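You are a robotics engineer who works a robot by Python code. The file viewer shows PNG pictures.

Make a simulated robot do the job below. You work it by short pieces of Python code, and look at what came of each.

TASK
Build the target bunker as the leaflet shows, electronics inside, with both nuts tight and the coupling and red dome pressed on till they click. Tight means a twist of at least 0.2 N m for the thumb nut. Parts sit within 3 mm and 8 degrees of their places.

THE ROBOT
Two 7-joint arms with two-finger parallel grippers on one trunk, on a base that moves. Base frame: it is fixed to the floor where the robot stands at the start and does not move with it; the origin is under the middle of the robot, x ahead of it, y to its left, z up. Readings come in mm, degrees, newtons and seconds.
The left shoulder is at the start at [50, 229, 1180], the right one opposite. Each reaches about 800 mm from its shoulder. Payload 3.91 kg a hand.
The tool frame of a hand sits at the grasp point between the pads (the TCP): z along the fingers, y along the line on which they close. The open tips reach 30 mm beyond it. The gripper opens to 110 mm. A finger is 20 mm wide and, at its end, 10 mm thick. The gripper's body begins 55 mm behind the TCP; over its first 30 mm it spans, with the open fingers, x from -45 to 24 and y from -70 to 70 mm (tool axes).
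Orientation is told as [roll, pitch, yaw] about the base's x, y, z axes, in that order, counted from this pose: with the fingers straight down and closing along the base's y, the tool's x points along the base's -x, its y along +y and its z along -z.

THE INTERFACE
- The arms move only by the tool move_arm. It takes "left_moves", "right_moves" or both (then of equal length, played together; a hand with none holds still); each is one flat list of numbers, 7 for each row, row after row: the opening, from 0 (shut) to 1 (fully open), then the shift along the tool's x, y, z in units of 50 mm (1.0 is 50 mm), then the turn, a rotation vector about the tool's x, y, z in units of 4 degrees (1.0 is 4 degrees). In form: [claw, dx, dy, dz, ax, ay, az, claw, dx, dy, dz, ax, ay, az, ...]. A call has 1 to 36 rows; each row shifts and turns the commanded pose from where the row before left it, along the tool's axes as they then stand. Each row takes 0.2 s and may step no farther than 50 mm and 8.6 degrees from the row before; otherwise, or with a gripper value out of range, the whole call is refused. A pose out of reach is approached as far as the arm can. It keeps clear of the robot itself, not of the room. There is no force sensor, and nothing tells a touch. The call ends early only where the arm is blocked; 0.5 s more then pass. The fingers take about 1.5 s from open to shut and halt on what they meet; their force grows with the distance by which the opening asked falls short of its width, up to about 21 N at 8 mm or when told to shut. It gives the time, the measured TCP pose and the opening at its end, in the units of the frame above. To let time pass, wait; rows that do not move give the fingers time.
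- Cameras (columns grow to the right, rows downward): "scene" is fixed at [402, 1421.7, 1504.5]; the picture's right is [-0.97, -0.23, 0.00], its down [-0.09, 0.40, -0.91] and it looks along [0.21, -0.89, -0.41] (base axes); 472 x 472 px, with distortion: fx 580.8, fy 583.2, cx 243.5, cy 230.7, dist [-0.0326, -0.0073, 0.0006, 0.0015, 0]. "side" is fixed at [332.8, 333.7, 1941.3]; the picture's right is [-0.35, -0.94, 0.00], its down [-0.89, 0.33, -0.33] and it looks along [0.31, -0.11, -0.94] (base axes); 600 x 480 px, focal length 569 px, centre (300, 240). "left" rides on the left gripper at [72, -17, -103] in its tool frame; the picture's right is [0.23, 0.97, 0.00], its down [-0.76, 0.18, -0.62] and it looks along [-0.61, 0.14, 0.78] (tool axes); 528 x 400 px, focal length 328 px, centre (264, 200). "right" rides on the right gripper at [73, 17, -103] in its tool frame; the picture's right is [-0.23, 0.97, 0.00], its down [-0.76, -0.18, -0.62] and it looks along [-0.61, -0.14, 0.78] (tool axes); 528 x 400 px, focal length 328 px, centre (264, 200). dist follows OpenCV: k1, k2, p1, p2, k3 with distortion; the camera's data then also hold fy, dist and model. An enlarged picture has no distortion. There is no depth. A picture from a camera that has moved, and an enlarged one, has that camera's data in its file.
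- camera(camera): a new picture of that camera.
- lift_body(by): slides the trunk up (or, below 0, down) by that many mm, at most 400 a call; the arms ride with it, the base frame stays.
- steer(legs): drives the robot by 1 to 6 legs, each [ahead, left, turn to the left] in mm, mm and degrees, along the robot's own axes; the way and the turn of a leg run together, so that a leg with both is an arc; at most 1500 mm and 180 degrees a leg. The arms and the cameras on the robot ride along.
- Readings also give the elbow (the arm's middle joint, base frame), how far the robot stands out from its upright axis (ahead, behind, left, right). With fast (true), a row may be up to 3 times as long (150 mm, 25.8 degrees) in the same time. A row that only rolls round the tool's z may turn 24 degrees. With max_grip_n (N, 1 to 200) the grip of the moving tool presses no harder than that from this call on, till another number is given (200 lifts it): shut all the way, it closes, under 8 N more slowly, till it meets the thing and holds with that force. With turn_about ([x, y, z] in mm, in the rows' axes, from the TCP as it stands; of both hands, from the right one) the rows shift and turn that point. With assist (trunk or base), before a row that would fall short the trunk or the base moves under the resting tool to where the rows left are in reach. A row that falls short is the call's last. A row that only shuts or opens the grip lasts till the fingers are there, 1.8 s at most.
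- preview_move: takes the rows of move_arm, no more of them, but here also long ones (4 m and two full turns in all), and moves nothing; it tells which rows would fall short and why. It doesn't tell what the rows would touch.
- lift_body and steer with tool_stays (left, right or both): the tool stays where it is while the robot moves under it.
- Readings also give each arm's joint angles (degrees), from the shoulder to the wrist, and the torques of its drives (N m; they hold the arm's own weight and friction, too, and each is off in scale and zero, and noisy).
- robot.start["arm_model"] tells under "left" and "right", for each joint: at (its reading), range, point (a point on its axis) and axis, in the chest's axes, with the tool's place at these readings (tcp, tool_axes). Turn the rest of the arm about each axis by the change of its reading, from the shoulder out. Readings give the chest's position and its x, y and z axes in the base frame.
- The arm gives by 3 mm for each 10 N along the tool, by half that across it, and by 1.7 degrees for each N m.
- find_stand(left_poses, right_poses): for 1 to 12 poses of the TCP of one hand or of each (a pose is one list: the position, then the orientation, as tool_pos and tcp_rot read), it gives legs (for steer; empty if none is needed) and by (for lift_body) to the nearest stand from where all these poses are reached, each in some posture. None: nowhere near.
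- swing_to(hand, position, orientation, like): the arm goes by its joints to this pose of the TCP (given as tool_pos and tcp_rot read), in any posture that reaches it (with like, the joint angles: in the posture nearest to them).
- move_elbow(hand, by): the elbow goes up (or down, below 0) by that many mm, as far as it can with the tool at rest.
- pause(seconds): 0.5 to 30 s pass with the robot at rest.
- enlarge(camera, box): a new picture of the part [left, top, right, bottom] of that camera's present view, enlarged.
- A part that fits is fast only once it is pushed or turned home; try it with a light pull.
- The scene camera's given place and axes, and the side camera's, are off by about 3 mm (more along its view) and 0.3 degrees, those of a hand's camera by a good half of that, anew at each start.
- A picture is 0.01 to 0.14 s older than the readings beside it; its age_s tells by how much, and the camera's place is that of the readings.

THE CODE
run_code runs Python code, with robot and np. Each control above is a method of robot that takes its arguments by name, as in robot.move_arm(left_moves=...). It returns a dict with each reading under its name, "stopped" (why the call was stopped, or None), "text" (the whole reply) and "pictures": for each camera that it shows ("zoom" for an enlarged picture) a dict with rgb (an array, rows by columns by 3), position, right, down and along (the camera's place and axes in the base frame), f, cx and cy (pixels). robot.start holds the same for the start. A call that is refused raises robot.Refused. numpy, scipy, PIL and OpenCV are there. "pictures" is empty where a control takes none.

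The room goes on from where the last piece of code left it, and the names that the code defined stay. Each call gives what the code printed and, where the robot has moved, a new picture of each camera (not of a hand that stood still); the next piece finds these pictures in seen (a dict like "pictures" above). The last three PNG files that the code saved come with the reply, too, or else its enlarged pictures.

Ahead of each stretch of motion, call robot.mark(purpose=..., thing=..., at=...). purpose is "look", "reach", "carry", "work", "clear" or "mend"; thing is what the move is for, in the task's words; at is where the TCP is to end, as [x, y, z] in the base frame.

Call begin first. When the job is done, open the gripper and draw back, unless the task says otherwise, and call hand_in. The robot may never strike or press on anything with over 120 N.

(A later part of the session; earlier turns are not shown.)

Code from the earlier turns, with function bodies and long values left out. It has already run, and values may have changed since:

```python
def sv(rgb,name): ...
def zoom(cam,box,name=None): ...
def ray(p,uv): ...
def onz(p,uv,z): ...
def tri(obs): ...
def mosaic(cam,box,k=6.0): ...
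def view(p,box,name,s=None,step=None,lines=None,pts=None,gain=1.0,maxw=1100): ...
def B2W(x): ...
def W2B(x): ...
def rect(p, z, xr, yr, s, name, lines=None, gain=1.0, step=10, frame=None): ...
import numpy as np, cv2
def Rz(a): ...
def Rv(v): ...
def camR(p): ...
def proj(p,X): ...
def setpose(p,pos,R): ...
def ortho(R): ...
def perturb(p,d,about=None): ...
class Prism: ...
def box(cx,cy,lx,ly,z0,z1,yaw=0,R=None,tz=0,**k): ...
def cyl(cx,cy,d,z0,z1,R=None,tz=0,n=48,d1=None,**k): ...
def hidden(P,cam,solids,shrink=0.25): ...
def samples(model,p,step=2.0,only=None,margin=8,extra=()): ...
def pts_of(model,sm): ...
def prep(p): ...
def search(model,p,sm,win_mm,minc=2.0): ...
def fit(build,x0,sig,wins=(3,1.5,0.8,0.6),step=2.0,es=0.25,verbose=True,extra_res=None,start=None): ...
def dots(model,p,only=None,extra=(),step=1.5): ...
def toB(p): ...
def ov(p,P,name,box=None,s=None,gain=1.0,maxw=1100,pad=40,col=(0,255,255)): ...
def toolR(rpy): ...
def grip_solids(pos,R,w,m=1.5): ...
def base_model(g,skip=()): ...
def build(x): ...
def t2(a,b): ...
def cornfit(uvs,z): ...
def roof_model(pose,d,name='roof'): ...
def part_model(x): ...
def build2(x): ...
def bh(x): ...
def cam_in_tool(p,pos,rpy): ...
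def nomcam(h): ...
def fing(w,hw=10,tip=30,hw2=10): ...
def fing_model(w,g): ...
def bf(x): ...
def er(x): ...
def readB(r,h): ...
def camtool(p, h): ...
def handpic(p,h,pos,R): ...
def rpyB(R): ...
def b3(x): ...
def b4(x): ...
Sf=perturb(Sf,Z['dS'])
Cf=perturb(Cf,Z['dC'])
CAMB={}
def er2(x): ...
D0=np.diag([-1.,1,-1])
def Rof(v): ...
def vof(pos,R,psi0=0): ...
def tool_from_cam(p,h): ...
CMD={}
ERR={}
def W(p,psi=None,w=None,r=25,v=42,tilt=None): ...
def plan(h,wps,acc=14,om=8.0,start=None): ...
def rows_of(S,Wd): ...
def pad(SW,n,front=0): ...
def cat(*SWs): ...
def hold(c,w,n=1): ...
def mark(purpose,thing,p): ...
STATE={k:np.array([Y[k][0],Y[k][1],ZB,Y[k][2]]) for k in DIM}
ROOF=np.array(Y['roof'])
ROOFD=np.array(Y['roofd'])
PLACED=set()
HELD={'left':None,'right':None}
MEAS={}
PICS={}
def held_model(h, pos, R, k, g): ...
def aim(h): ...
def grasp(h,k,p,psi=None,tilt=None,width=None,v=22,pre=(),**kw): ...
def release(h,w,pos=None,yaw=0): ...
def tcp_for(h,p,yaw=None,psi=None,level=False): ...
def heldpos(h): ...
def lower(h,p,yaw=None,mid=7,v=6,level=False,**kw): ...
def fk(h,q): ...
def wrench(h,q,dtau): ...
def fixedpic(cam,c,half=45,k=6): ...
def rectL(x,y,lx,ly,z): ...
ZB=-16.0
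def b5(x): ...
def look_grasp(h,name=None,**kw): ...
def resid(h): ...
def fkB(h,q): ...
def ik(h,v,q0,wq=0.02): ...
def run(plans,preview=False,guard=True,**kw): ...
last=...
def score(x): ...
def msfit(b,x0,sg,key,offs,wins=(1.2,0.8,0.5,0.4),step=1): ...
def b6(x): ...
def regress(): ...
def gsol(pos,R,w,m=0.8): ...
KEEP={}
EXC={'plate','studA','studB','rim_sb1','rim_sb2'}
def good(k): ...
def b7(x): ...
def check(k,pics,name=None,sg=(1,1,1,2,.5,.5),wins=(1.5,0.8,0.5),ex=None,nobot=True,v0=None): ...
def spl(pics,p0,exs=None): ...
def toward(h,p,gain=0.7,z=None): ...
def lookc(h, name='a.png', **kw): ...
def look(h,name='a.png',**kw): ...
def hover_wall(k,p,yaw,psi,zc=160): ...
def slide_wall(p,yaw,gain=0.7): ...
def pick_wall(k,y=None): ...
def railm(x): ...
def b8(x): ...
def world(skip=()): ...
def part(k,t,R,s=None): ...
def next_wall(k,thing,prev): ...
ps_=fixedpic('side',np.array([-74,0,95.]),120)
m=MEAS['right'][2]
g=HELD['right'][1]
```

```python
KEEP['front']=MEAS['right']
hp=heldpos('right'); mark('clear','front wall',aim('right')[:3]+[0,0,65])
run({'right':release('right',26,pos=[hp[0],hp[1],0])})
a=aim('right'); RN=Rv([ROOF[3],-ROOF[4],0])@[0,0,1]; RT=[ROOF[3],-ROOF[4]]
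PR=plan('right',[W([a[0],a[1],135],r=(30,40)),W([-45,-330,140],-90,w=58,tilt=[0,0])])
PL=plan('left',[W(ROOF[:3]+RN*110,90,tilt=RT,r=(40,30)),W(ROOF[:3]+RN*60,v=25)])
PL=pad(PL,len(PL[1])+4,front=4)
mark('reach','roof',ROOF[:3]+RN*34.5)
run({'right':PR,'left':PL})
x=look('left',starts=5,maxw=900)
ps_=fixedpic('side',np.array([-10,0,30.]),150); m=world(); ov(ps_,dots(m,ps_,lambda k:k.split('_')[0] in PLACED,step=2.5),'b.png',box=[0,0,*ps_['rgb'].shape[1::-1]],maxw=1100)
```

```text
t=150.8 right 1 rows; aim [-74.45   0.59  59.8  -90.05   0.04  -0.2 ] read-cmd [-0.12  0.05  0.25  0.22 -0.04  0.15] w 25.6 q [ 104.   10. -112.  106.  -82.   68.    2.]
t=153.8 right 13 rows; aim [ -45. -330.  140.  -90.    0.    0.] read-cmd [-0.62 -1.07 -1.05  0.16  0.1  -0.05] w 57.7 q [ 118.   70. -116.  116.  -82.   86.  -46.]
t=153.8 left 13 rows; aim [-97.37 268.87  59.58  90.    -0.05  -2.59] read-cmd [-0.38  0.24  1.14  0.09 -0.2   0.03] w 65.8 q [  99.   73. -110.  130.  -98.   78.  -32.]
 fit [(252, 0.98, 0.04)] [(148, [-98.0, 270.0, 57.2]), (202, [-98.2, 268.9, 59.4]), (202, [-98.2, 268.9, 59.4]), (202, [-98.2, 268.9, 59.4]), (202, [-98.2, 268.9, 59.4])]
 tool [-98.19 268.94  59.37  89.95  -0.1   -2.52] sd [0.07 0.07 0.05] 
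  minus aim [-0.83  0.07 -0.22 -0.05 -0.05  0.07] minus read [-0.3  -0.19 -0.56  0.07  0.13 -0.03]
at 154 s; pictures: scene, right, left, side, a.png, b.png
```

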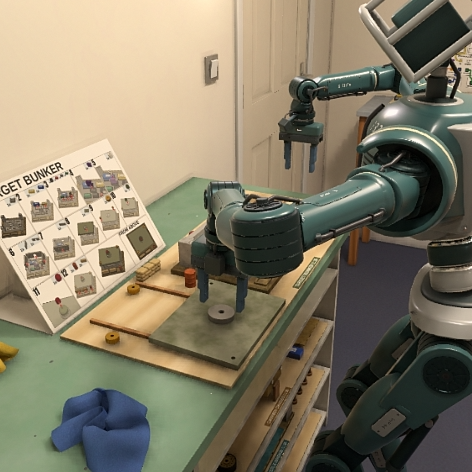

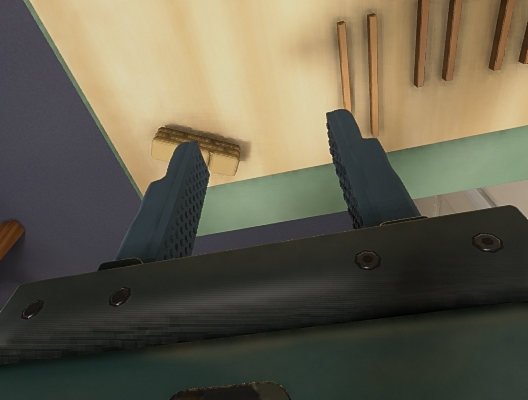

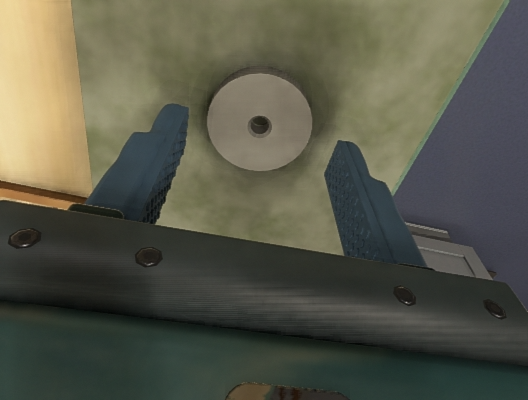

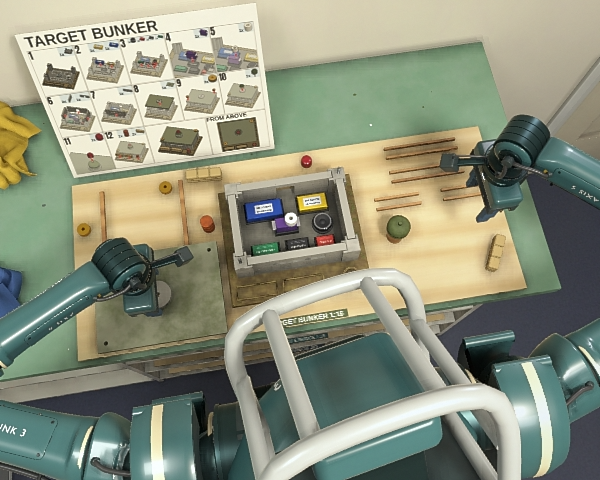

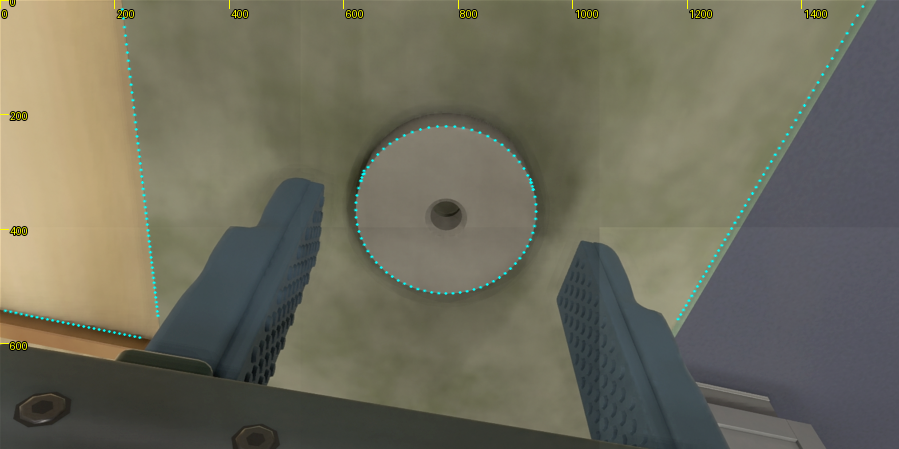

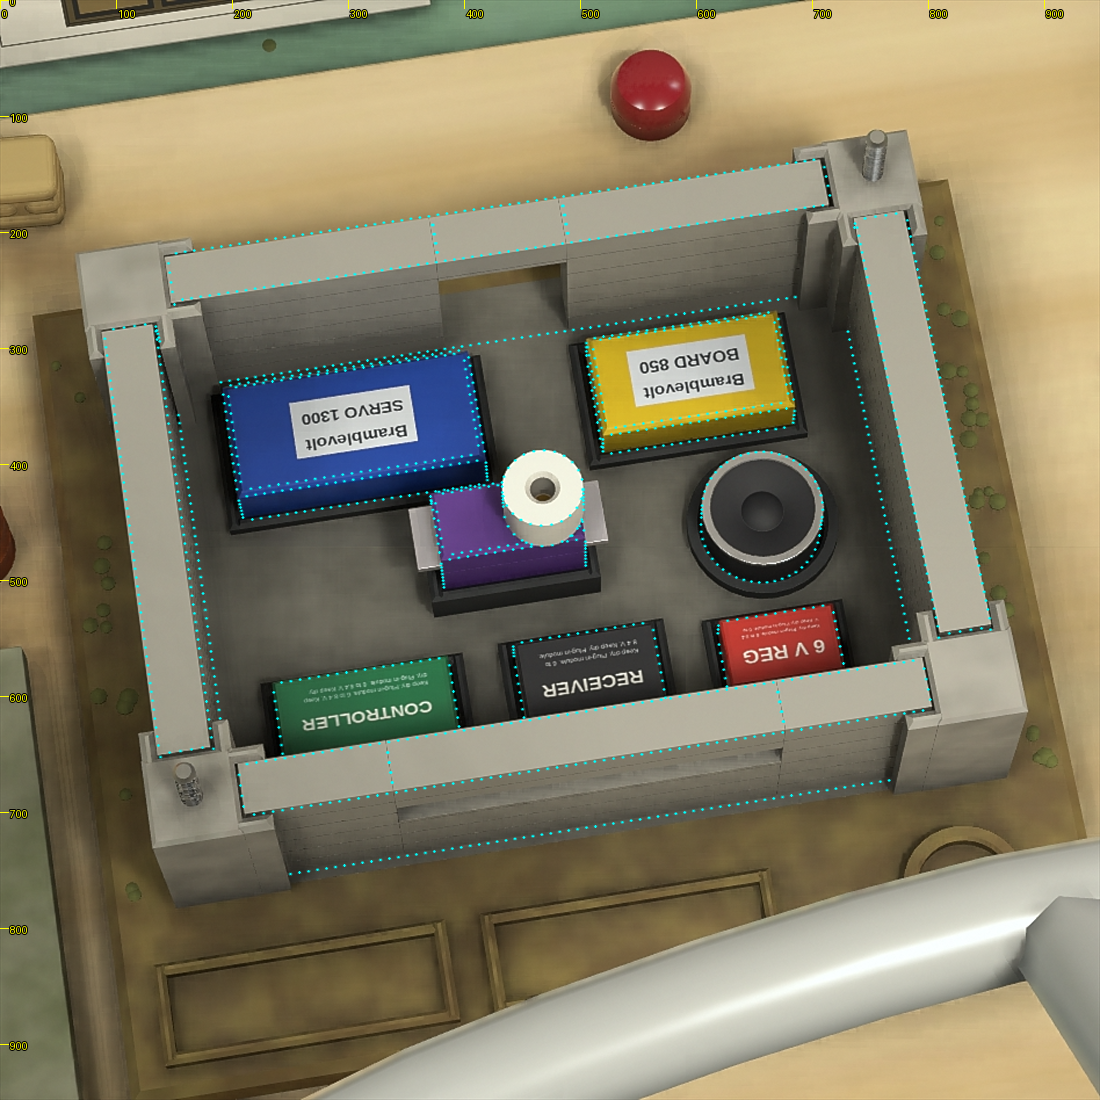

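```python
ROOFD[:]=[179.85,239.8,11.9,51.9,12.1,7.8]
grasp('left','roof',ROOF[:3]+RN*34.6,90,tilt=RT,width=52,v=14)
print(HELD['left'])
x=look('left',None,gsig=(.8,.3,.5,.3,.2,.3))
a=aim('left'); mark('carry','roof',[0,0,106.5])
tp,ps,tilt=tcp_for('left',[ROOF[0],ROOF[1],115],yaw=0,psi=90,level=True); print(tp,ps,tilt)
run({'left':plan('left',[W(a[:3]+[0,0,14],r=6,v=10),W(tp,ps,tilt=tilt,v=24)],acc=7)})
x=look('left',gsig=(.5,.3,.5,.5,.5,2),maxw=900,starts=3)
c=heldpos('left')[:3]; ps_=fixedpic('side',c,170,k=5); pc=fixedpic('scene',c,150,k=5); m=MEAS['left'][2]
ov(ps_,dots(m,ps_,lambda k:k[:4]=='roof',MEAS['left'][3],step=3),'b.png',box=[0,0,*ps_['rgb'].shape[1::-1]],maxw=800)
ov(pc,dots(m,pc,lambda k:k[:4]=='roof',MEAS['left'][3],step=3),'c.png',box=[0,0,*pc['rgb'].shape[1::-1]],maxw=800)
```

```text
t=156.0 left 6 rows; aim [-96.22 268.84  34.21  90.    -0.05  -2.59] read-cmd [-0.35  0.01  0.49  0.03 -0.05 -0.1 ] w 51.9 q [  95.   71. -112.  129. -102.   75.  -32.]
 gripped roof w 51.9 g [ -0.     0.   -34.6  -89.99  -0.    -0.  ]
('roof', array([ -0.  ,   0.  , -34.6 , -89.99,  -0.  ,  -0.  ]))
 fit [(218, 0.98, 0.02)] [(188, [-95.8, 268.9, 34.5]), (188, [-95.8, 268.9, 34.5]), (188, [-95.8, 268.9, 34.5])]
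 tool [-95.77 268.91  34.53  89.84  -0.03  -2.66] sd [1.5 1.5 1.5] 
  minus aim [ 0.45  0.07  0.32 -0.16  0.03 -0.07] minus read [-0.45 -0.07 -0.32  0.   -0.   -0.  ]
 held roof [ -0.29   0.04 -34.7  -89.85   0.15   0.05] sd [0.05 0.04 0.04] change [-0.29  0.04 -0.1   0.14  0.15  0.05]
 part at [-94.21 268.6   -0.14  -0.01  -0.07  -2.51]
[-94.7  269.07 149.7 ] 89.84663284440114 [ 0.04 -0.15]
t=158.3 left 9 rows; aim [-94.7  269.07 149.7   89.85   0.04  -0.15] read-cmd [-1.24  0.49 -0.08 -0.07 -0.11  0.09] w 51.9 q [ 109.   72. -102.  128.  -82.   91.  -35.]
 fit [(312, 0.96, 0.03)] [(223, [-93.6, 270.3, 148.4]), (223, [-93.6, 270.3, 148.4]), (223, [-93.6, 270.3, 148.4])]
 tool [-93.58 270.34 148.4   89.9    0.02  -0.05] sd [0.59 0.85 0.78] 
  minus aim [ 1.13  1.27 -1.29  0.06 -0.02  0.1 ] minus read [ 1.18  0.83 -1.07  0.13 -0.   -0.01]
 held roof [ -0.11   0.04 -35.03 -89.83  -0.03   0.  ] sd [0.05 0.04 0.04] change [ 0.18 -0.   -0.34  0.01 -0.18 -0.04]
 part at [-93.59 270.24 113.37   0.07   0.02  -0.08]
at 158 s; pictures: scene, left, side, a.png, b.png, c.png
```

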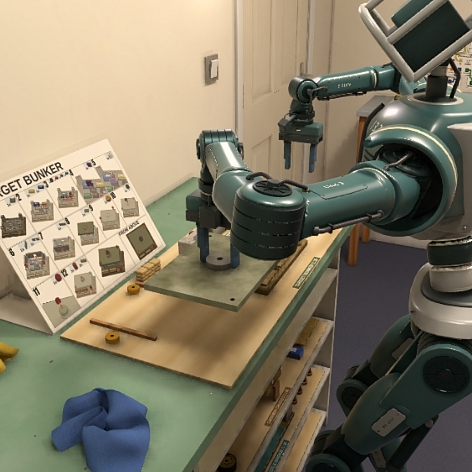

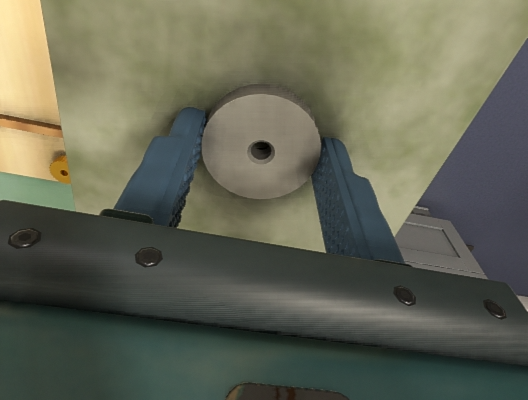

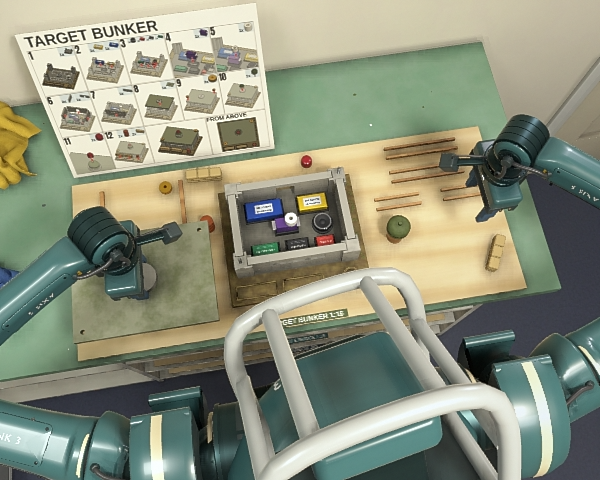

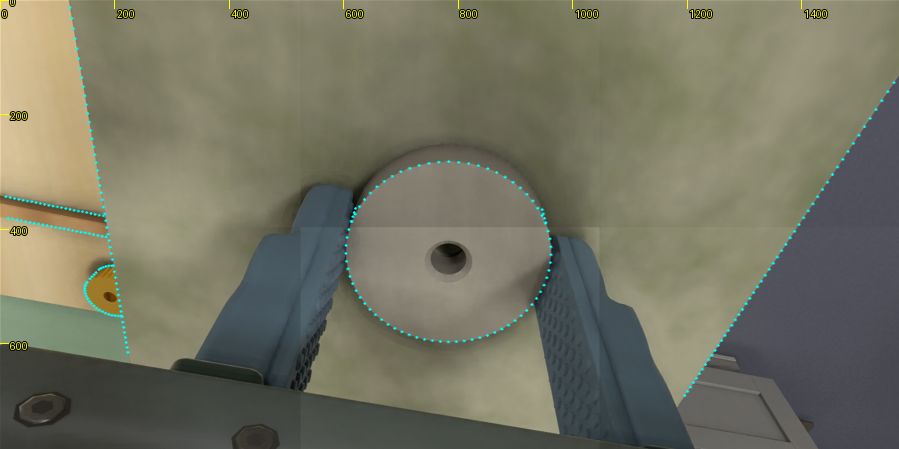

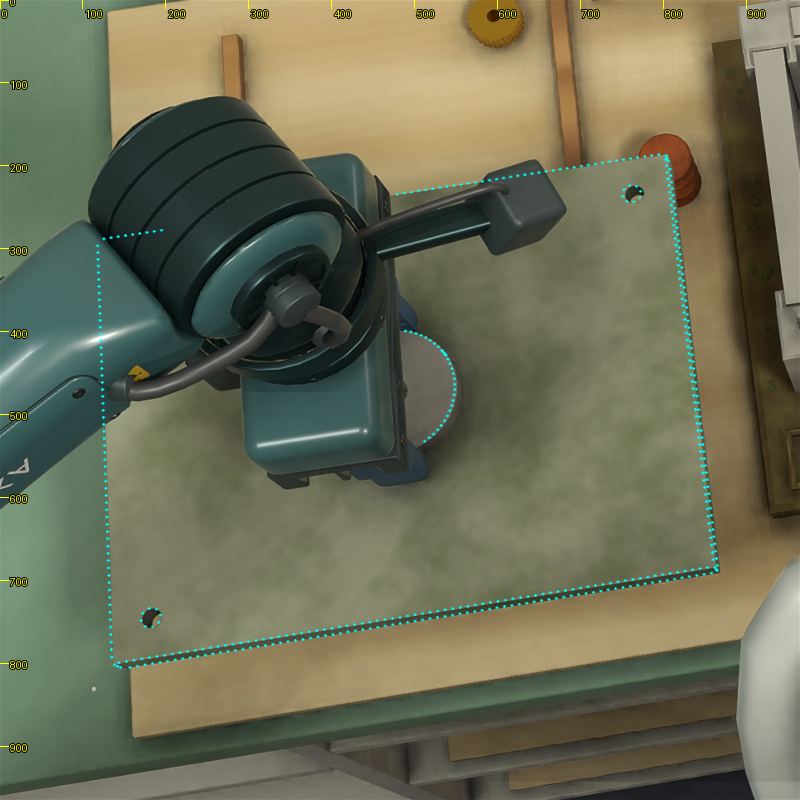

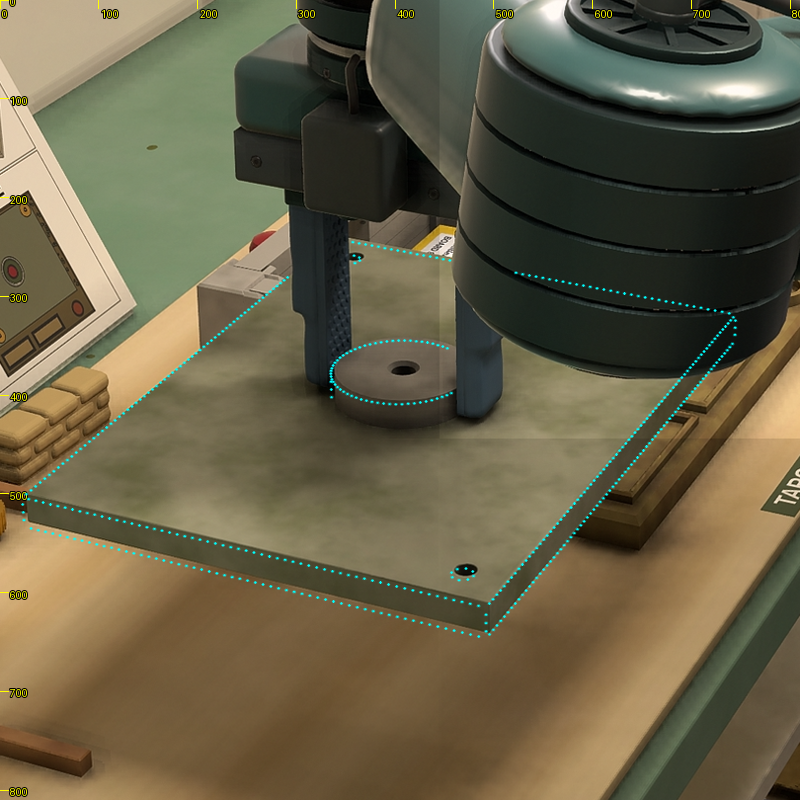

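```python
def joint(h,pics,name=None,wins=(2.5,1.5,.8,.5,.4),gsig=(.2,.1,.2,.1,.1,.3),only_fixed=None,offs=((0,0,0),)):
    xx,pp,m0,ex=MEAS[h]; k,g=HELD[h]; p=PICS[h]; w=last[h+'_grip_width']; Wm=world(skip=[k])
    hk=set(held_model(h,np.zeros(3),D0,k,g))
    def b(x):
        v=x['t'];R=Rof(v); m={**Wm,**held_model(h,v[:3],R,k,x['g'])}; e=gsol(v[:3],R,w)
        return [(m,handpic(p,h,v[:3],R),good,e)]+[(m,q,lambda n:n in hk,e) for q in pics]
    x=msfit(b,dict(t=xx['t'].copy(),g=g.copy()),dict(t=[1.5,1.5,1.5,.3,.15,.15],g=list(gsig)),'t',offs,wins=wins,step=1.5)
    print(' joint',x['_info'],'tool',x['t'],'sd',x['_sd']['t'],'g',x['g'])
    ERR[h]=x['t']-CMD[h]; HELD[h]=(k,x['g'].copy()); print(' part at',heldpos(h))
    if name:
        ims=[ov(q,dots(m,q,o,e,step=3),None,box=[0,0,*q['rgb'].shape[1::-1]],maxw=750) for m,q,o,e in b(x)[1:]]
        Hh=max(i.shape[0] for i in ims); sv(np.hstack([np.pad(i,((0,Hh-i.shape[0]),(0,0),(0,0))) for i in ims]),name)
    return x
x=joint('left',[ps_,pc])
tp,ps,tilt=tcp_for('left',[0,0,103],yaw=0,level=True); a=aim('left')
run({'left':plan('left',[W([tp[0],tp[1],a[2]],ps,tilt=tilt,r=(25,10),v=32),W(tp,v=10)],acc=7)})
x=look('left',gsig=(.2,.1,.2,.1,.1,.3),maxw=900,starts=3)
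c=heldpos('left')[:3]; ps_=fixedpic('side',c,170,k=6); pc=fixedpic('scene',c,150,k=6)
x=joint('left',[ps_,pc],'b.png',offs=[(0,0,0),(1,0,0),(-1,0,0),(0,1,0),(0,-1,0)])
```

```text
joint [(314, 0.86, 0.034), (865, 0.88, 0.059), (893, 0.76, 0.104)] tool [-94.3  269.1  149.59  89.87   0.16   0.03] sd [0.05 0.05 0.04 0.03 0.04 0.03] g [ -0.13   0.01 -35.05 -89.86   0.01   0.07]
 part at [-94.33 269.06 114.54   0.01   0.09   0.03]
t=161.3 left 14 rows; aim [  0.01   0.09 138.05  89.86   0.07  -0.01] read-cmd [-1.16 -0.12  0.56 -0.06 -0.02  0.03] w 51.9 q [ 102.   16. -100.   94.  -78.   83.  -15.]
 fit [(249, 0.95, 0.025)] [(198, [-0.5, -0.2, 137.1]), (198, [-0.5, -0.2, 137.1]), (198, [-0.5, -0.2, 137.1])]
 tool [ -0.46  -0.23 137.12  89.75   0.07  -0.04] sd [0.9  1.06 1.12] 
  minus aim [-0.47 -0.32 -0.94 -0.11  0.   -0.04] minus read [ 0.04 -1.15 -0.55 -0.02 -0.02  0.01]
 held roof [ -0.11   0.04 -35.02 -89.81  -0.05   0.04] sd [0.05 0.03 0.04] change [ 0.02  0.03  0.03  0.05 -0.06 -0.03]
 part at [ -0.48  -0.3  102.1   -0.06   0.03  -0.09]
 joint [(248, 0.95, 0.027), (716, 0.8, 0.166), (891, 0.79, 0.124)] tool [  0.17  -0.02 138.11  89.75   0.13   0.05] sd [0.05 0.06 0.04 0.03 0.06 0.03] g [ -0.1    0.04 -35.02 -89.8   -0.05   0.03]
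 part at [  0.09  -0.04 103.09  -0.05   0.11  -0.  ]
at 161 s; pictures: scene, left, side, a.png, b.png
```

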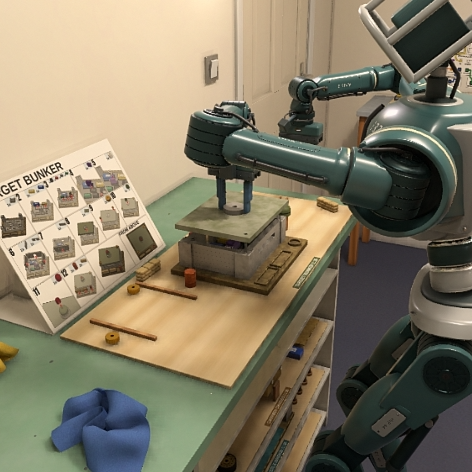

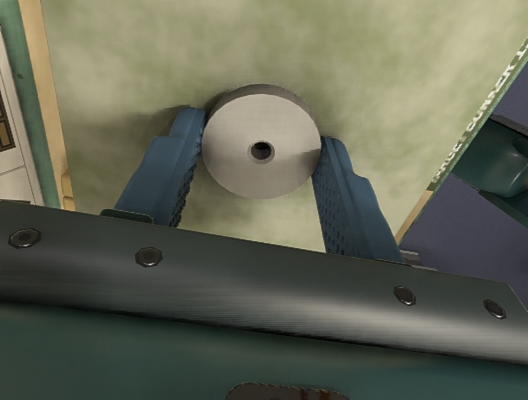

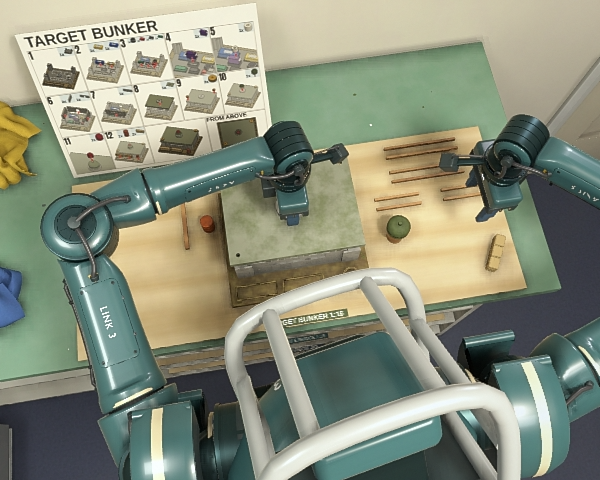

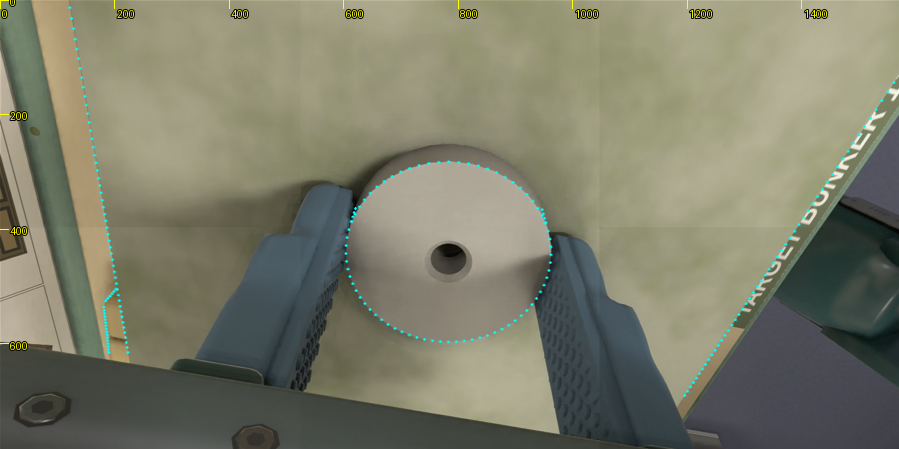

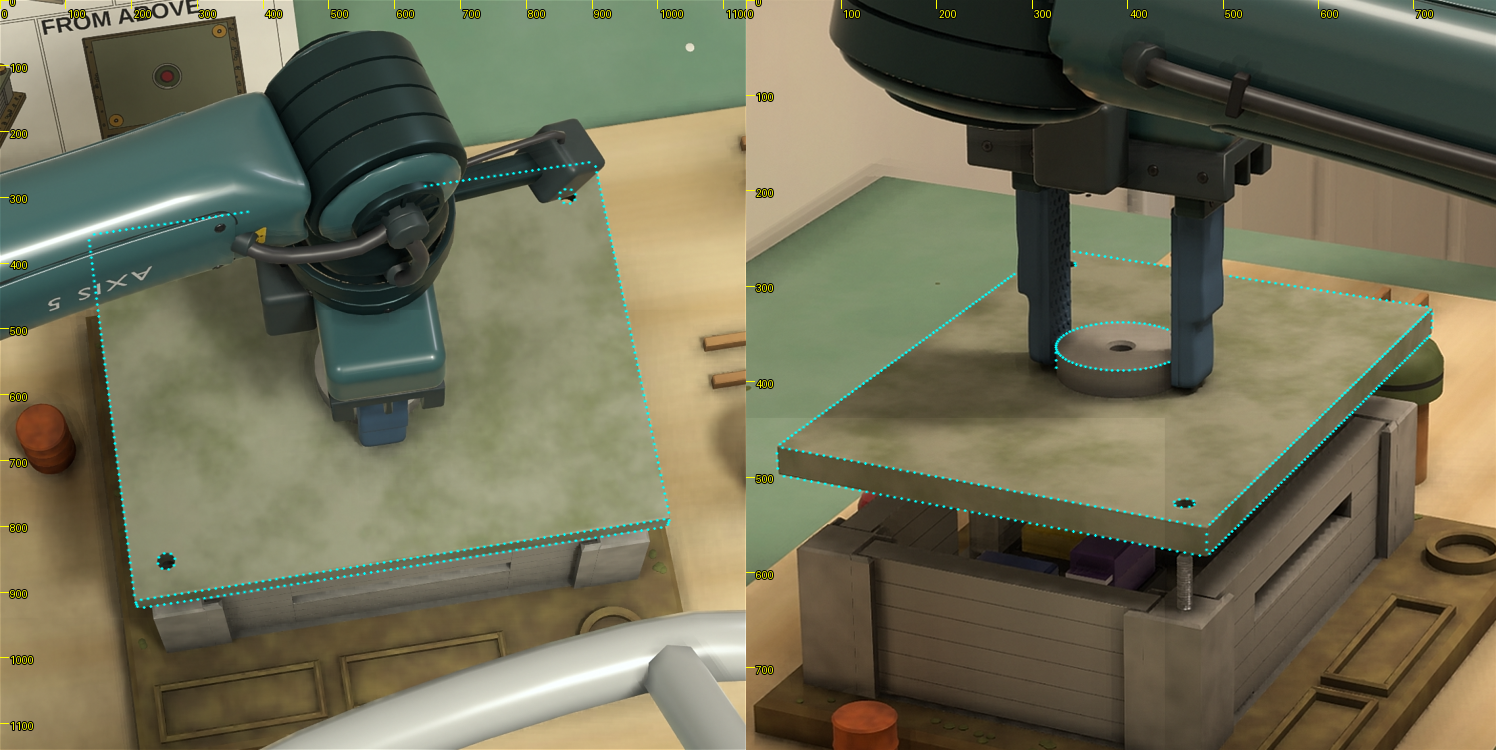

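```python
tp,ps,tilt=tcp_for('left',[0,0,87],yaw=0)
run({'left':plan('left',[W(tp,ps,v=5)],acc=5)})
def rooffit(name=None):
    keep=ERR['left'].copy(); x=lookc('left',None,gsig=(.2,.1,.5,.2,.2,.5),starts=1)
    c=heldpos('left')[:3]; ps_=fixedpic('side',c,170,k=6); pc=fixedpic('scene',c,150,k=6)
    x=joint('left',[ps_,pc],name,gsig=(.2,.1,.5,.2,.2,.5),offs=[(0,0,0),(1,0,0),(-1,0,0),(0,0,1),(0,0,-1)]); hp=heldpos('left'); print('give',ERR['left']-keep); return hp,keep
hp,keep=rooffit()
assert hp[2]<88.6 and np.abs(hp[4:]).max()<0.8
tp,ps,tilt=tcp_for('left',[hp[0]*0.4,hp[1]*0.4,70.8])
run({'left':plan('left',[W(tp,v=5)],acc=5)})
hp,keep=rooffit('b.png')
```

```text
t=162.7 left 5 rows; aim [  0.07   0.02 122.02  89.8    0.13   0.05] read-cmd [ 0.71 -0.43 -0.55 -0.01 -0.02  0.03] w 51.9 q [ 101.   16. -101.   94.  -80.   82.  -14.]
 fit [(244, 0.96, 0.019)] [(203, [0.2, -0.7, 119.8])]
 tool [  0.24  -0.65 119.79  89.72   0.06  -0.02] sd [0.92 1.09 1.08] 
  minus aim [ 0.17 -0.68 -0.81 -0.08 -0.07 -0.07] minus read [-0.74 -0.88 -0.82 -0.05 -0.02  0.02]
 held roof [ -0.1    0.05 -35.03 -89.78  -0.07   0.04] sd [0.05 0.03 0.04] change [ 0.    0.   -0.01  0.01 -0.02  0.01]
 part at [ 0.21 -0.72 84.76 -0.07  0.02 -0.09]
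  give [ 0.17 -0.68 -2.23] turn [-0.08 -0.07 -0.07] -> about -7 N
 joint [(244, 0.9, 0.02), (716, 0.76, 0.107), (891, 0.91, 0.118)] tool [  0.39  -0.45 120.94  89.74   0.11   0.03] sd [0.06 0.06 0.04 0.04 0.06 0.04] g [ -0.09   0.05 -35.03 -89.79  -0.07   0.  ]
 part at [ 0.32 -0.48 85.91 -0.04  0.11 -0.04]
give [ 0.32 -0.47 -1.08 -0.06 -0.02 -0.02]
t=163.9 left 5 rows; aim [  0.2   -0.16 105.83  89.74   0.11   0.03] read-cmd [ 0.56  0.55 -0.04 -0.01 -0.02  0.13] w 51.9 q [ 100.   16. -102.   94.  -81.   81.  -14.]
 fit [(240, 0.95, 0.018)] [(201, [0.2, -0.3, 105.8])]
 tool [  0.17  -0.28 105.81  89.82  -0.02   0.01] sd [0.92 1.07 1.08] 
  minus aim [-0.03 -0.12 -0.19  0.08 -0.13 -0.03] minus read [-0.23 -1.26 -1.14 -0.06 -0.02  0.01]
 held roof [ -0.12   0.05 -35.03 -89.77  -0.07   0.14] sd [0.05 0.03 0.04] change [-0.02  0.    0.    0.02  0.    0.14]
 part at [ 0.11 -0.41 70.78  0.05 -0.16 -0.06]
  give [-0.03 -0.12 -0.02] turn [ 0.08 -0.13 -0.03] -> about -0 N
 joint [(241, 0.94, 0.025), (703, 0.77, 0.072), (885, 0.89, 0.159)] tool [ -0.13   0.05 107.6   89.87   0.08  -0.03] sd [0.05 0.06 0.05 0.04 0.06 0.04] g [ -0.03   0.08 -35.16 -89.89  -0.    -0.03]
 part at [-0.19  0.07 72.44 -0.02  0.1  -0.03]
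give [-0.33  0.22  1.77  0.12 -0.04 -0.06]
at 164 s; pictures: scene, left, side, b.png
```

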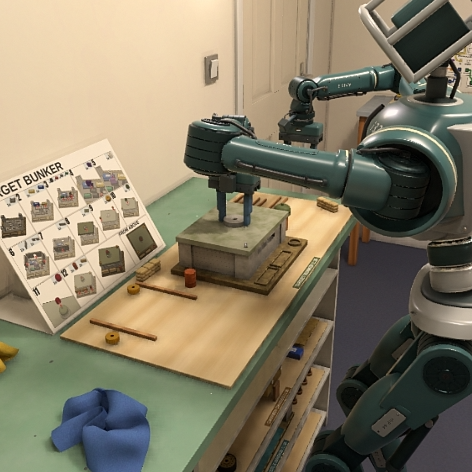

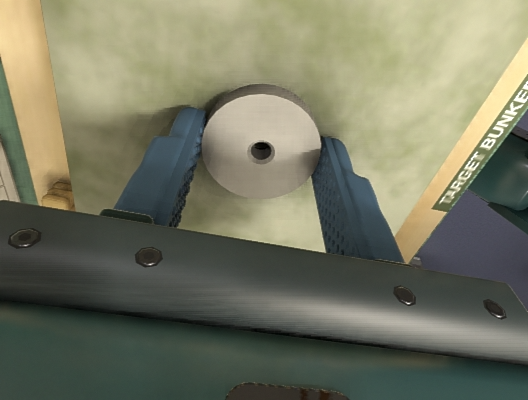

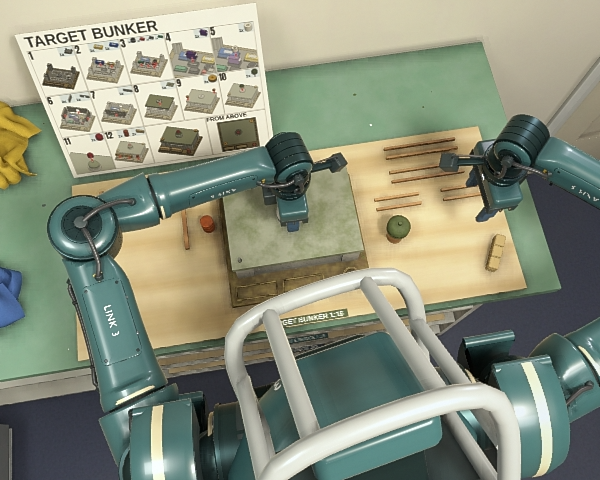

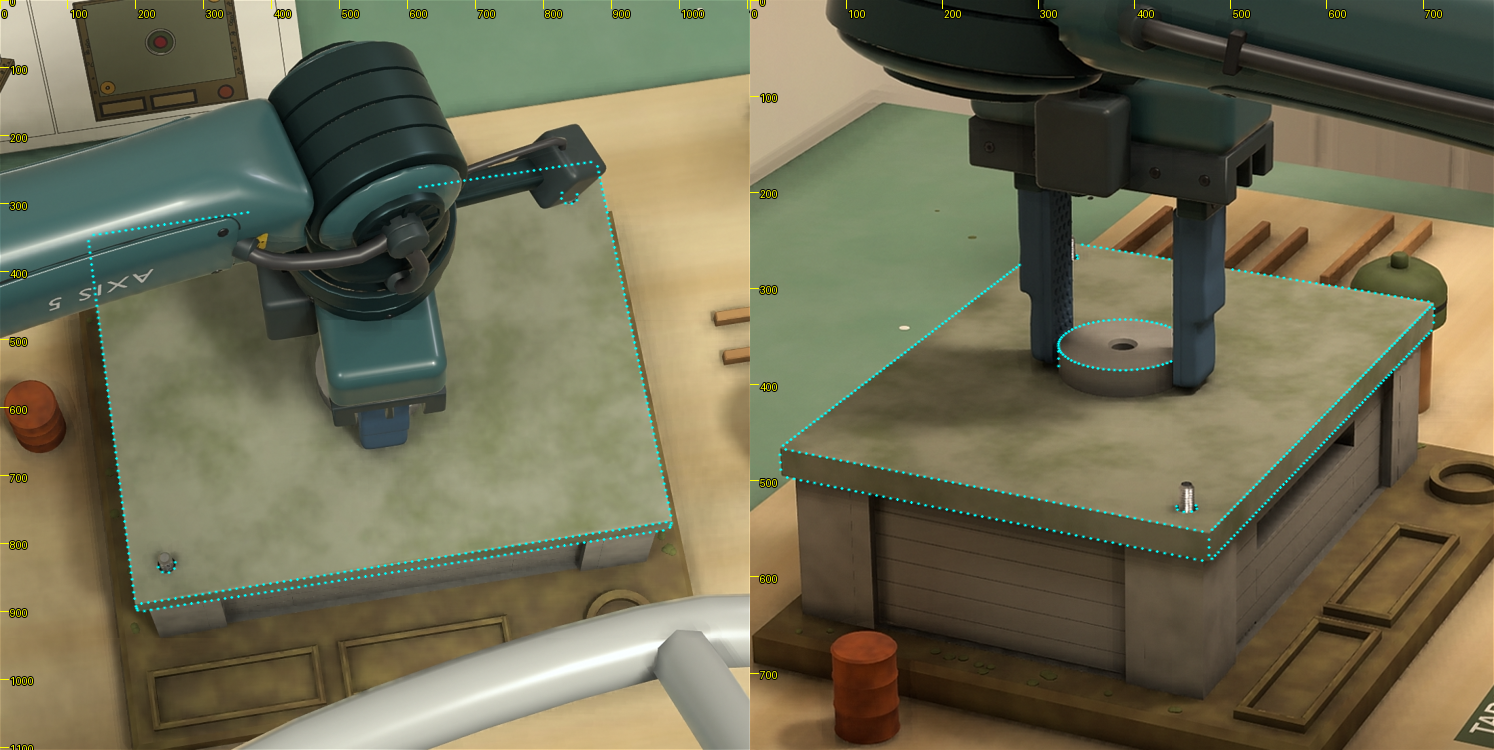

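```python
mark('clear','roof',aim('left')[:3]+[0,0,35])
ERR['left'][2]-=1.3
run({'left':release('left',62)})
ROOF=np.array([-0.19,0.07,72.3,0,0,-0.02])
a=aim('left'); n2=STATE['nut2'].copy()
mark('reach','thumb nut',[n2[0],n2[1],19])
wps=[W([a[0],a[1],140],r=(12,30)),W([20,45,142],110,r=20),W([n2[0],n2[1],140],240,w=36,r=(50,45)),W([n2[0],n2[1],46],v=30)]
try: run({'left':plan('left',wps,om=14)}); FASTROLL=True
except robot.Refused as e:
    print('refused',e); FASTROLL=False; run({'left':plan('left',wps)})
c=np.array([0,0,72.]); ps_=fixedpic('side',c,170,k=6); pc=fixedpic('scene',c,150,k=6)
Wm=world(skip=['roof'])
def b9(x):
    m={**Wm,**roof_model(x['r'],ROOFD)}; return [(m,q,lambda n:n[:4]=='roof' and 'hole' not in n,()) for q in (ps_,pc)]
x=fit(b9,dict(r=ROOF),dict(r=[1,1,1,.2,.2,.3]),wins=(1.5,.8,.5,.4)); print(x['r']); ROOF=x['r'].copy()
x=look('left',free=['nut2'],starts=5,maxw=900)
p6=mosaic('left',[215,70,315,160],6); view(p6,None,'b.png',maxw=700)
```

```text
t=164.4 left 1 rows; aim [ -0.13   0.05 106.3   89.87   0.08  -0.03] read-cmd [ 0.76  0.58  0.16 -0.01 -0.12  0.13] w 62.1 q [ 100.   16. -102.   94.  -81.   81.  -14.]
refused row 3 steps farther than a row can; nothing moved
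t=169.6 left 24 rows; aim [129.   238.27  46.   240.     0.08  -0.03] read-cmd [-1.94  0.57  1.06 -0.15  0.15  0.03] w 35.5 q [  97.   34. -114.   70.  -78.   73.   92.]
fit (n,inlier,med): [(618, 0.96, 0.066), (707, 0.76, 0.144)]
[-0.37  0.38 72.11 -0.04 -0.06 -0.02]
 fit [(172, 0.87, 0.097)] [(53, [128.4, 238.5, 46.0]), (53, [128.3, 238.3, 45.7]), (54, [128.5, 238.7, 46.3]), (58, [128.2, 238.0, 45.1]), (59, [128.2, 238.0, 45.1])]
 tool [128.23 237.96  45.08 239.95   0.15  -0.09] sd [0.84 0.33 0.46] 
  minus aim [-0.78 -0.32 -0.92 -0.05  0.08 -0.06] minus read [ 0.15 -1.06 -1.81  0.07 -0.01  0.  ]
  nut2 [129.14 237.78 -16.     0.  ] change [ 0.14 -0.5   0.    0.  ]
at 170 s; pictures: scene, left, side, a.png, b.png
```

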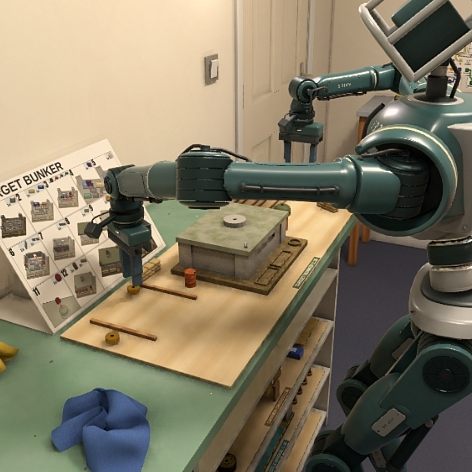

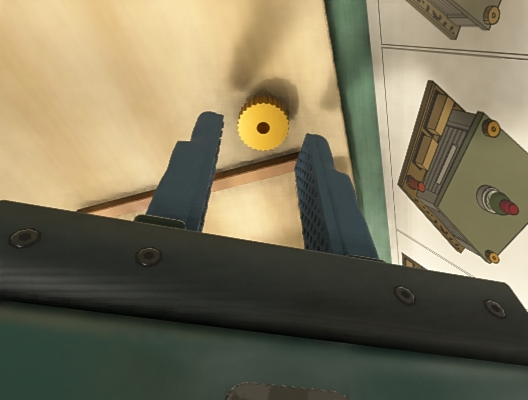

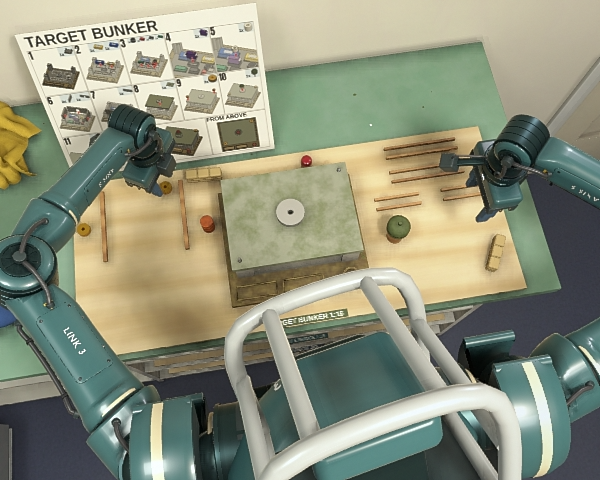

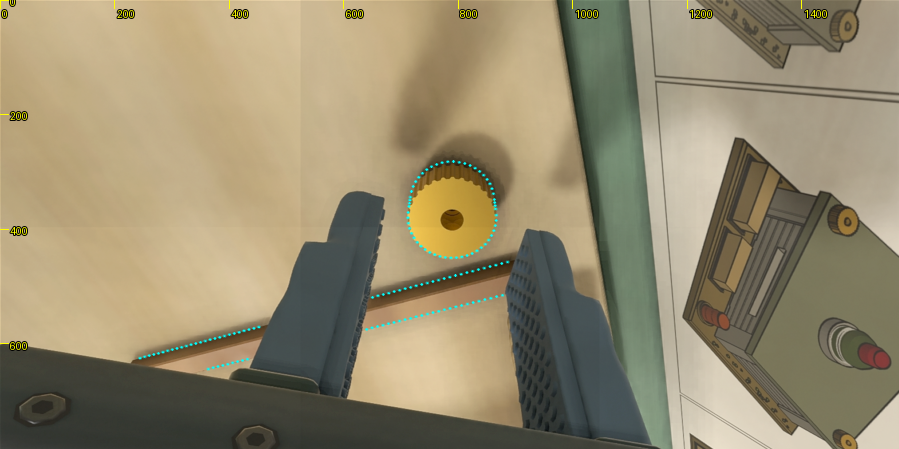

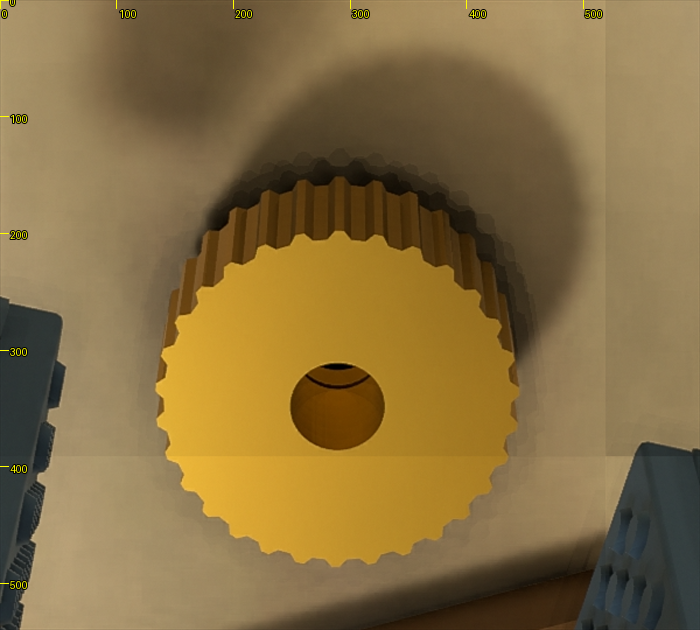

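```python
NUT=np.array([25.6,14.3,4.,6.8])  # mean knurl dia, top, knurl bottom, bore
_part3=part
def part(k,t,R,s=None):
    if k[:3]=='nut':
        s=NUT if s is None else s
        return {k:cyl(t[0],t[1],s[0],s[2],s[1],R=R,tz=t[2],use='all',wt=0.3,n=60),k+'_bore':cyl(t[0],t[1],s[3],s[1],s[1]+.06,R=R,tz=t[2],use='top',occ=False,n=36,wt=3)}
    return _part3(k,t,R,s)
def b10(x):
    m={**part('nut1',np.array([*x['a'],ZB]),np.eye(3),x['s']),**part('nut2',np.array([*x['b'],ZB]),np.eye(3),x['s'])}
    return [(m,p,None,()) for p in (Sf,Cf,CAMB['left'])]
x=fit(b10,dict(a=np.array([64.19,405.5]),b=np.array([129,238.27]),s=NUT),dict(a=.5,b=.5,s=[.3,.7,1.5,.5]),wins=(1.2,.8,.6,.5),step=.6); print(x['a'],x['b'],x['s'])
NUT=x['s'].copy(); STATE['nut1'][:2]=x['a']; STATE['nut2'][:2]=x['b']
ims=[ov(p,dots(m,p,lambda k:k[:4]=='nut2',step=1),None,maxw=420,pad=15,gain=1.3) for m,p,_,_ in b10(x)]
Hh=max(i.shape[0] for i in ims); sv(np.hstack([np.pad(i,((0,Hh-i.shape[0]),(0,0),(0,0))) for i in ims]),'b.png')
x=look('left',reuse=True,starts=5,maxw=900,only=lambda k:good(k) and k[:6]!='rail_L')
```

```text
fit (n,inlier,med): [(298, 0.89, 0.084), (299, 0.95, 0.087), (298, 0.84, 0.085)]
[ 64.13 405.51] [129.01 238.27] [25.65 13.8   4.01  6.5 ]
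 fit [(106, 0.92, 0.186)] [(32, [128.4, 239.4, 46.9]), (32, [128.4, 239.5, 46.9]), (32, [128.4, 239.5, 47.0]), (32, [128.4, 239.5, 47.0]), (33, [128.4, 239.4, 46.9])]
 tool [128.42 239.42  46.88 239.88   0.17  -0.09] sd [0.15 0.32 0.67] 
  minus aim [ 0.19  1.47  1.81 -0.07  0.02 -0.01] minus read [ 0.34  0.41 -0.    0.    0.01 -0.  ]
at 170 s; pictures: b.png, a.png
```

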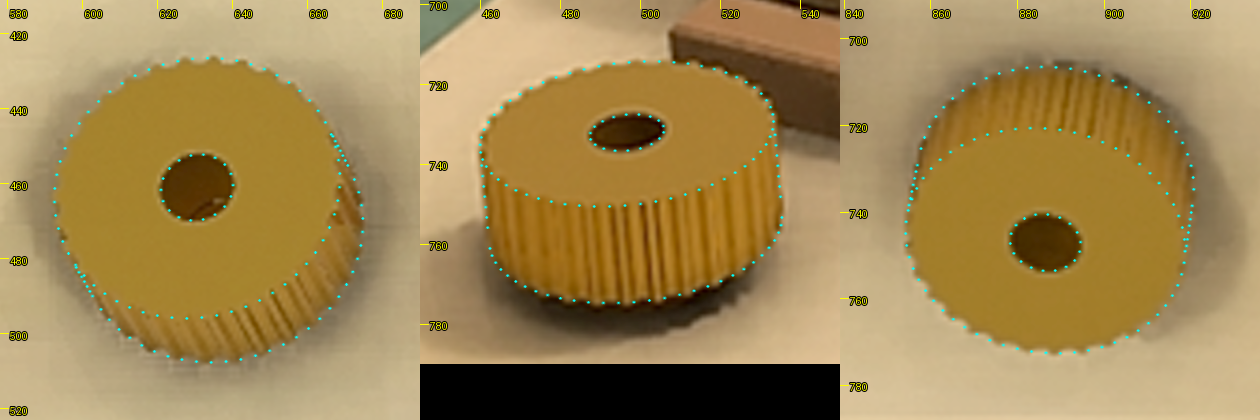

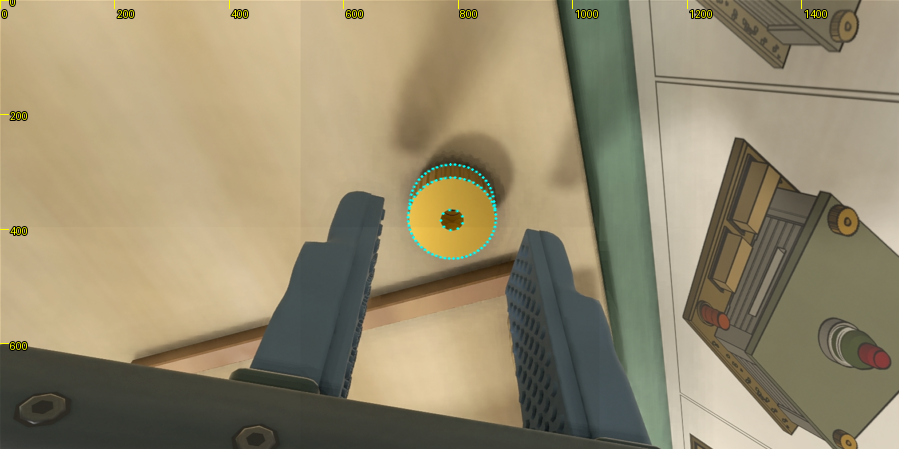

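```python
EXC|={'rail_L1','rail_L2','roofhole1','roofhole-1'}
_world1=world
def world(skip=()):
    m=_world1(skip)
    for s,n in ((1,'studB'),(-1,'studA')): m[n+'_tip']=cyl(s*74,-s*104,4.2,82.1,82.2,use='top',occ=False,n=24,wt=2); m[n]=cyl(s*74,-s*104,5.8,60,81.3,use='none',n=24)
    return m
n2=STATE['nut2'].copy(); a=aim('left'); q=a[:2]+0.75*(n2[:2]-a[:2])
grasp('left','nut2',[q[0],q[1],ZB+35],240,width=26,v=16)
x=look('left','b.png',gsig=(1.5,.3,.5,0,.1,.2),maxw=700)
qB,e=ik('left',np.array([74,-104,125,280,0,0.]),np.array([98,-10,-100,52,-75,82,160.])); print(qB,e)
STUD={'A':np.array([-74,104.]),'B':np.array([74,-104.])}
tp,ps,_=tcp_for('left',[74,-104,94],psi=280); a=aim('left')
mark('carry','thumb nut',tp-[0,0,14])
run({'left':plan('left',[W([a[0],a[1],150],r=(35,35)),W([tp[0],tp[1],150],ps,r=(45,14),tilt=[0,0]),W(tp,v=16)])})
x=look('left',starts=5,gsig=(.4,.2,.3,0,.1,.3),maxw=1100)
c=heldpos('left')[:3]; ps_=fixedpic('side',c,45); pc=fixedpic('scene',c,45); m=MEAS['left'][2]
ov(pc,dots(m,pc,None,MEAS['left'][3]),'c.png',box=[0,0,*pc['rgb'].shape[1::-1]],maxw=700)
```

```text
t=171.5 left 6 rows; aim [128.86 238.56  19.   240.     0.17  -0.09] read-cmd [-1.64 -1.37  0.14  0.33  0.24 -0.02] w 24.5 q [  94.   33. -115.   68.  -78.   70.   93.]
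 gripped nut2 w 24.5 g [  0.29   0.   -35.     0.     0.01  -0.19]
 fit [(86, 0.8, 0.171)] [(28, [128.8, 237.8, 18.6]), (28, [128.8, 237.8, 18.6]), (29, [128.8, 237.8, 18.6])]
 tool [128.83 237.82  18.63 240.38   0.23  -0.11] sd [1.5 1.5 1.5] 
  minus aim [-0.04 -0.74 -0.37  0.38  0.05 -0.02] minus read [ 0.04  0.74  0.37 -0.   -0.   -0.  ]
 held nut2 [ -0.32   0.11 -35.06   0.     0.01  -0.21] sd [0.24 0.08 0.41] change [-0.61  0.11 -0.06  0.   -0.   -0.01]
 part at [ 129.15  238.18  -16.42 -119.62    0.04   -0.01]
[  98.13   -9.98 -101.83   51.71  -75.46   84.73  159.87] 0.0004149939557206841
t=175.0 left 15 rows; aim [  73.88 -104.47  129.05  280.      0.      0.  ] read-cmd [ 0.35  1.37  0.72  0.01 -0.27 -0.17] w 24.5 q [ 103.  -10. -110.   53.  -66.   81.  159.]
 fit [(714, 0.83, 0.099)] [(368, [74.2, -104.5, 129.1]), (368, [74.2, -104.5, 129.1]), (368, [74.2, -104.5, 129.1]), (368, [74.2, -104.5, 129.1]), (368, [74.2, -104.5, 129.1])]
 tool [  74.2  -104.46  129.14  279.87   -0.27   -0.14] sd [0.07 0.06 0.07] 
  minus aim [ 0.32  0.01  0.09 -0.13 -0.27 -0.14] minus read [-0.35 -0.53  0.13  0.09  0.17 -0.  ]
 held nut2 [ -0.38   0.11 -35.06   0.     0.01  -0.21] sd [0.16 0.07 0.26] change [-0.06 -0.   -0.01  0.    0.   -0.  ]
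 part at [  74.33 -104.23   94.08  -80.13   -0.47   -0.19]
at 175 s; pictures: scene, left, side, b.png, a.png, c.png
```

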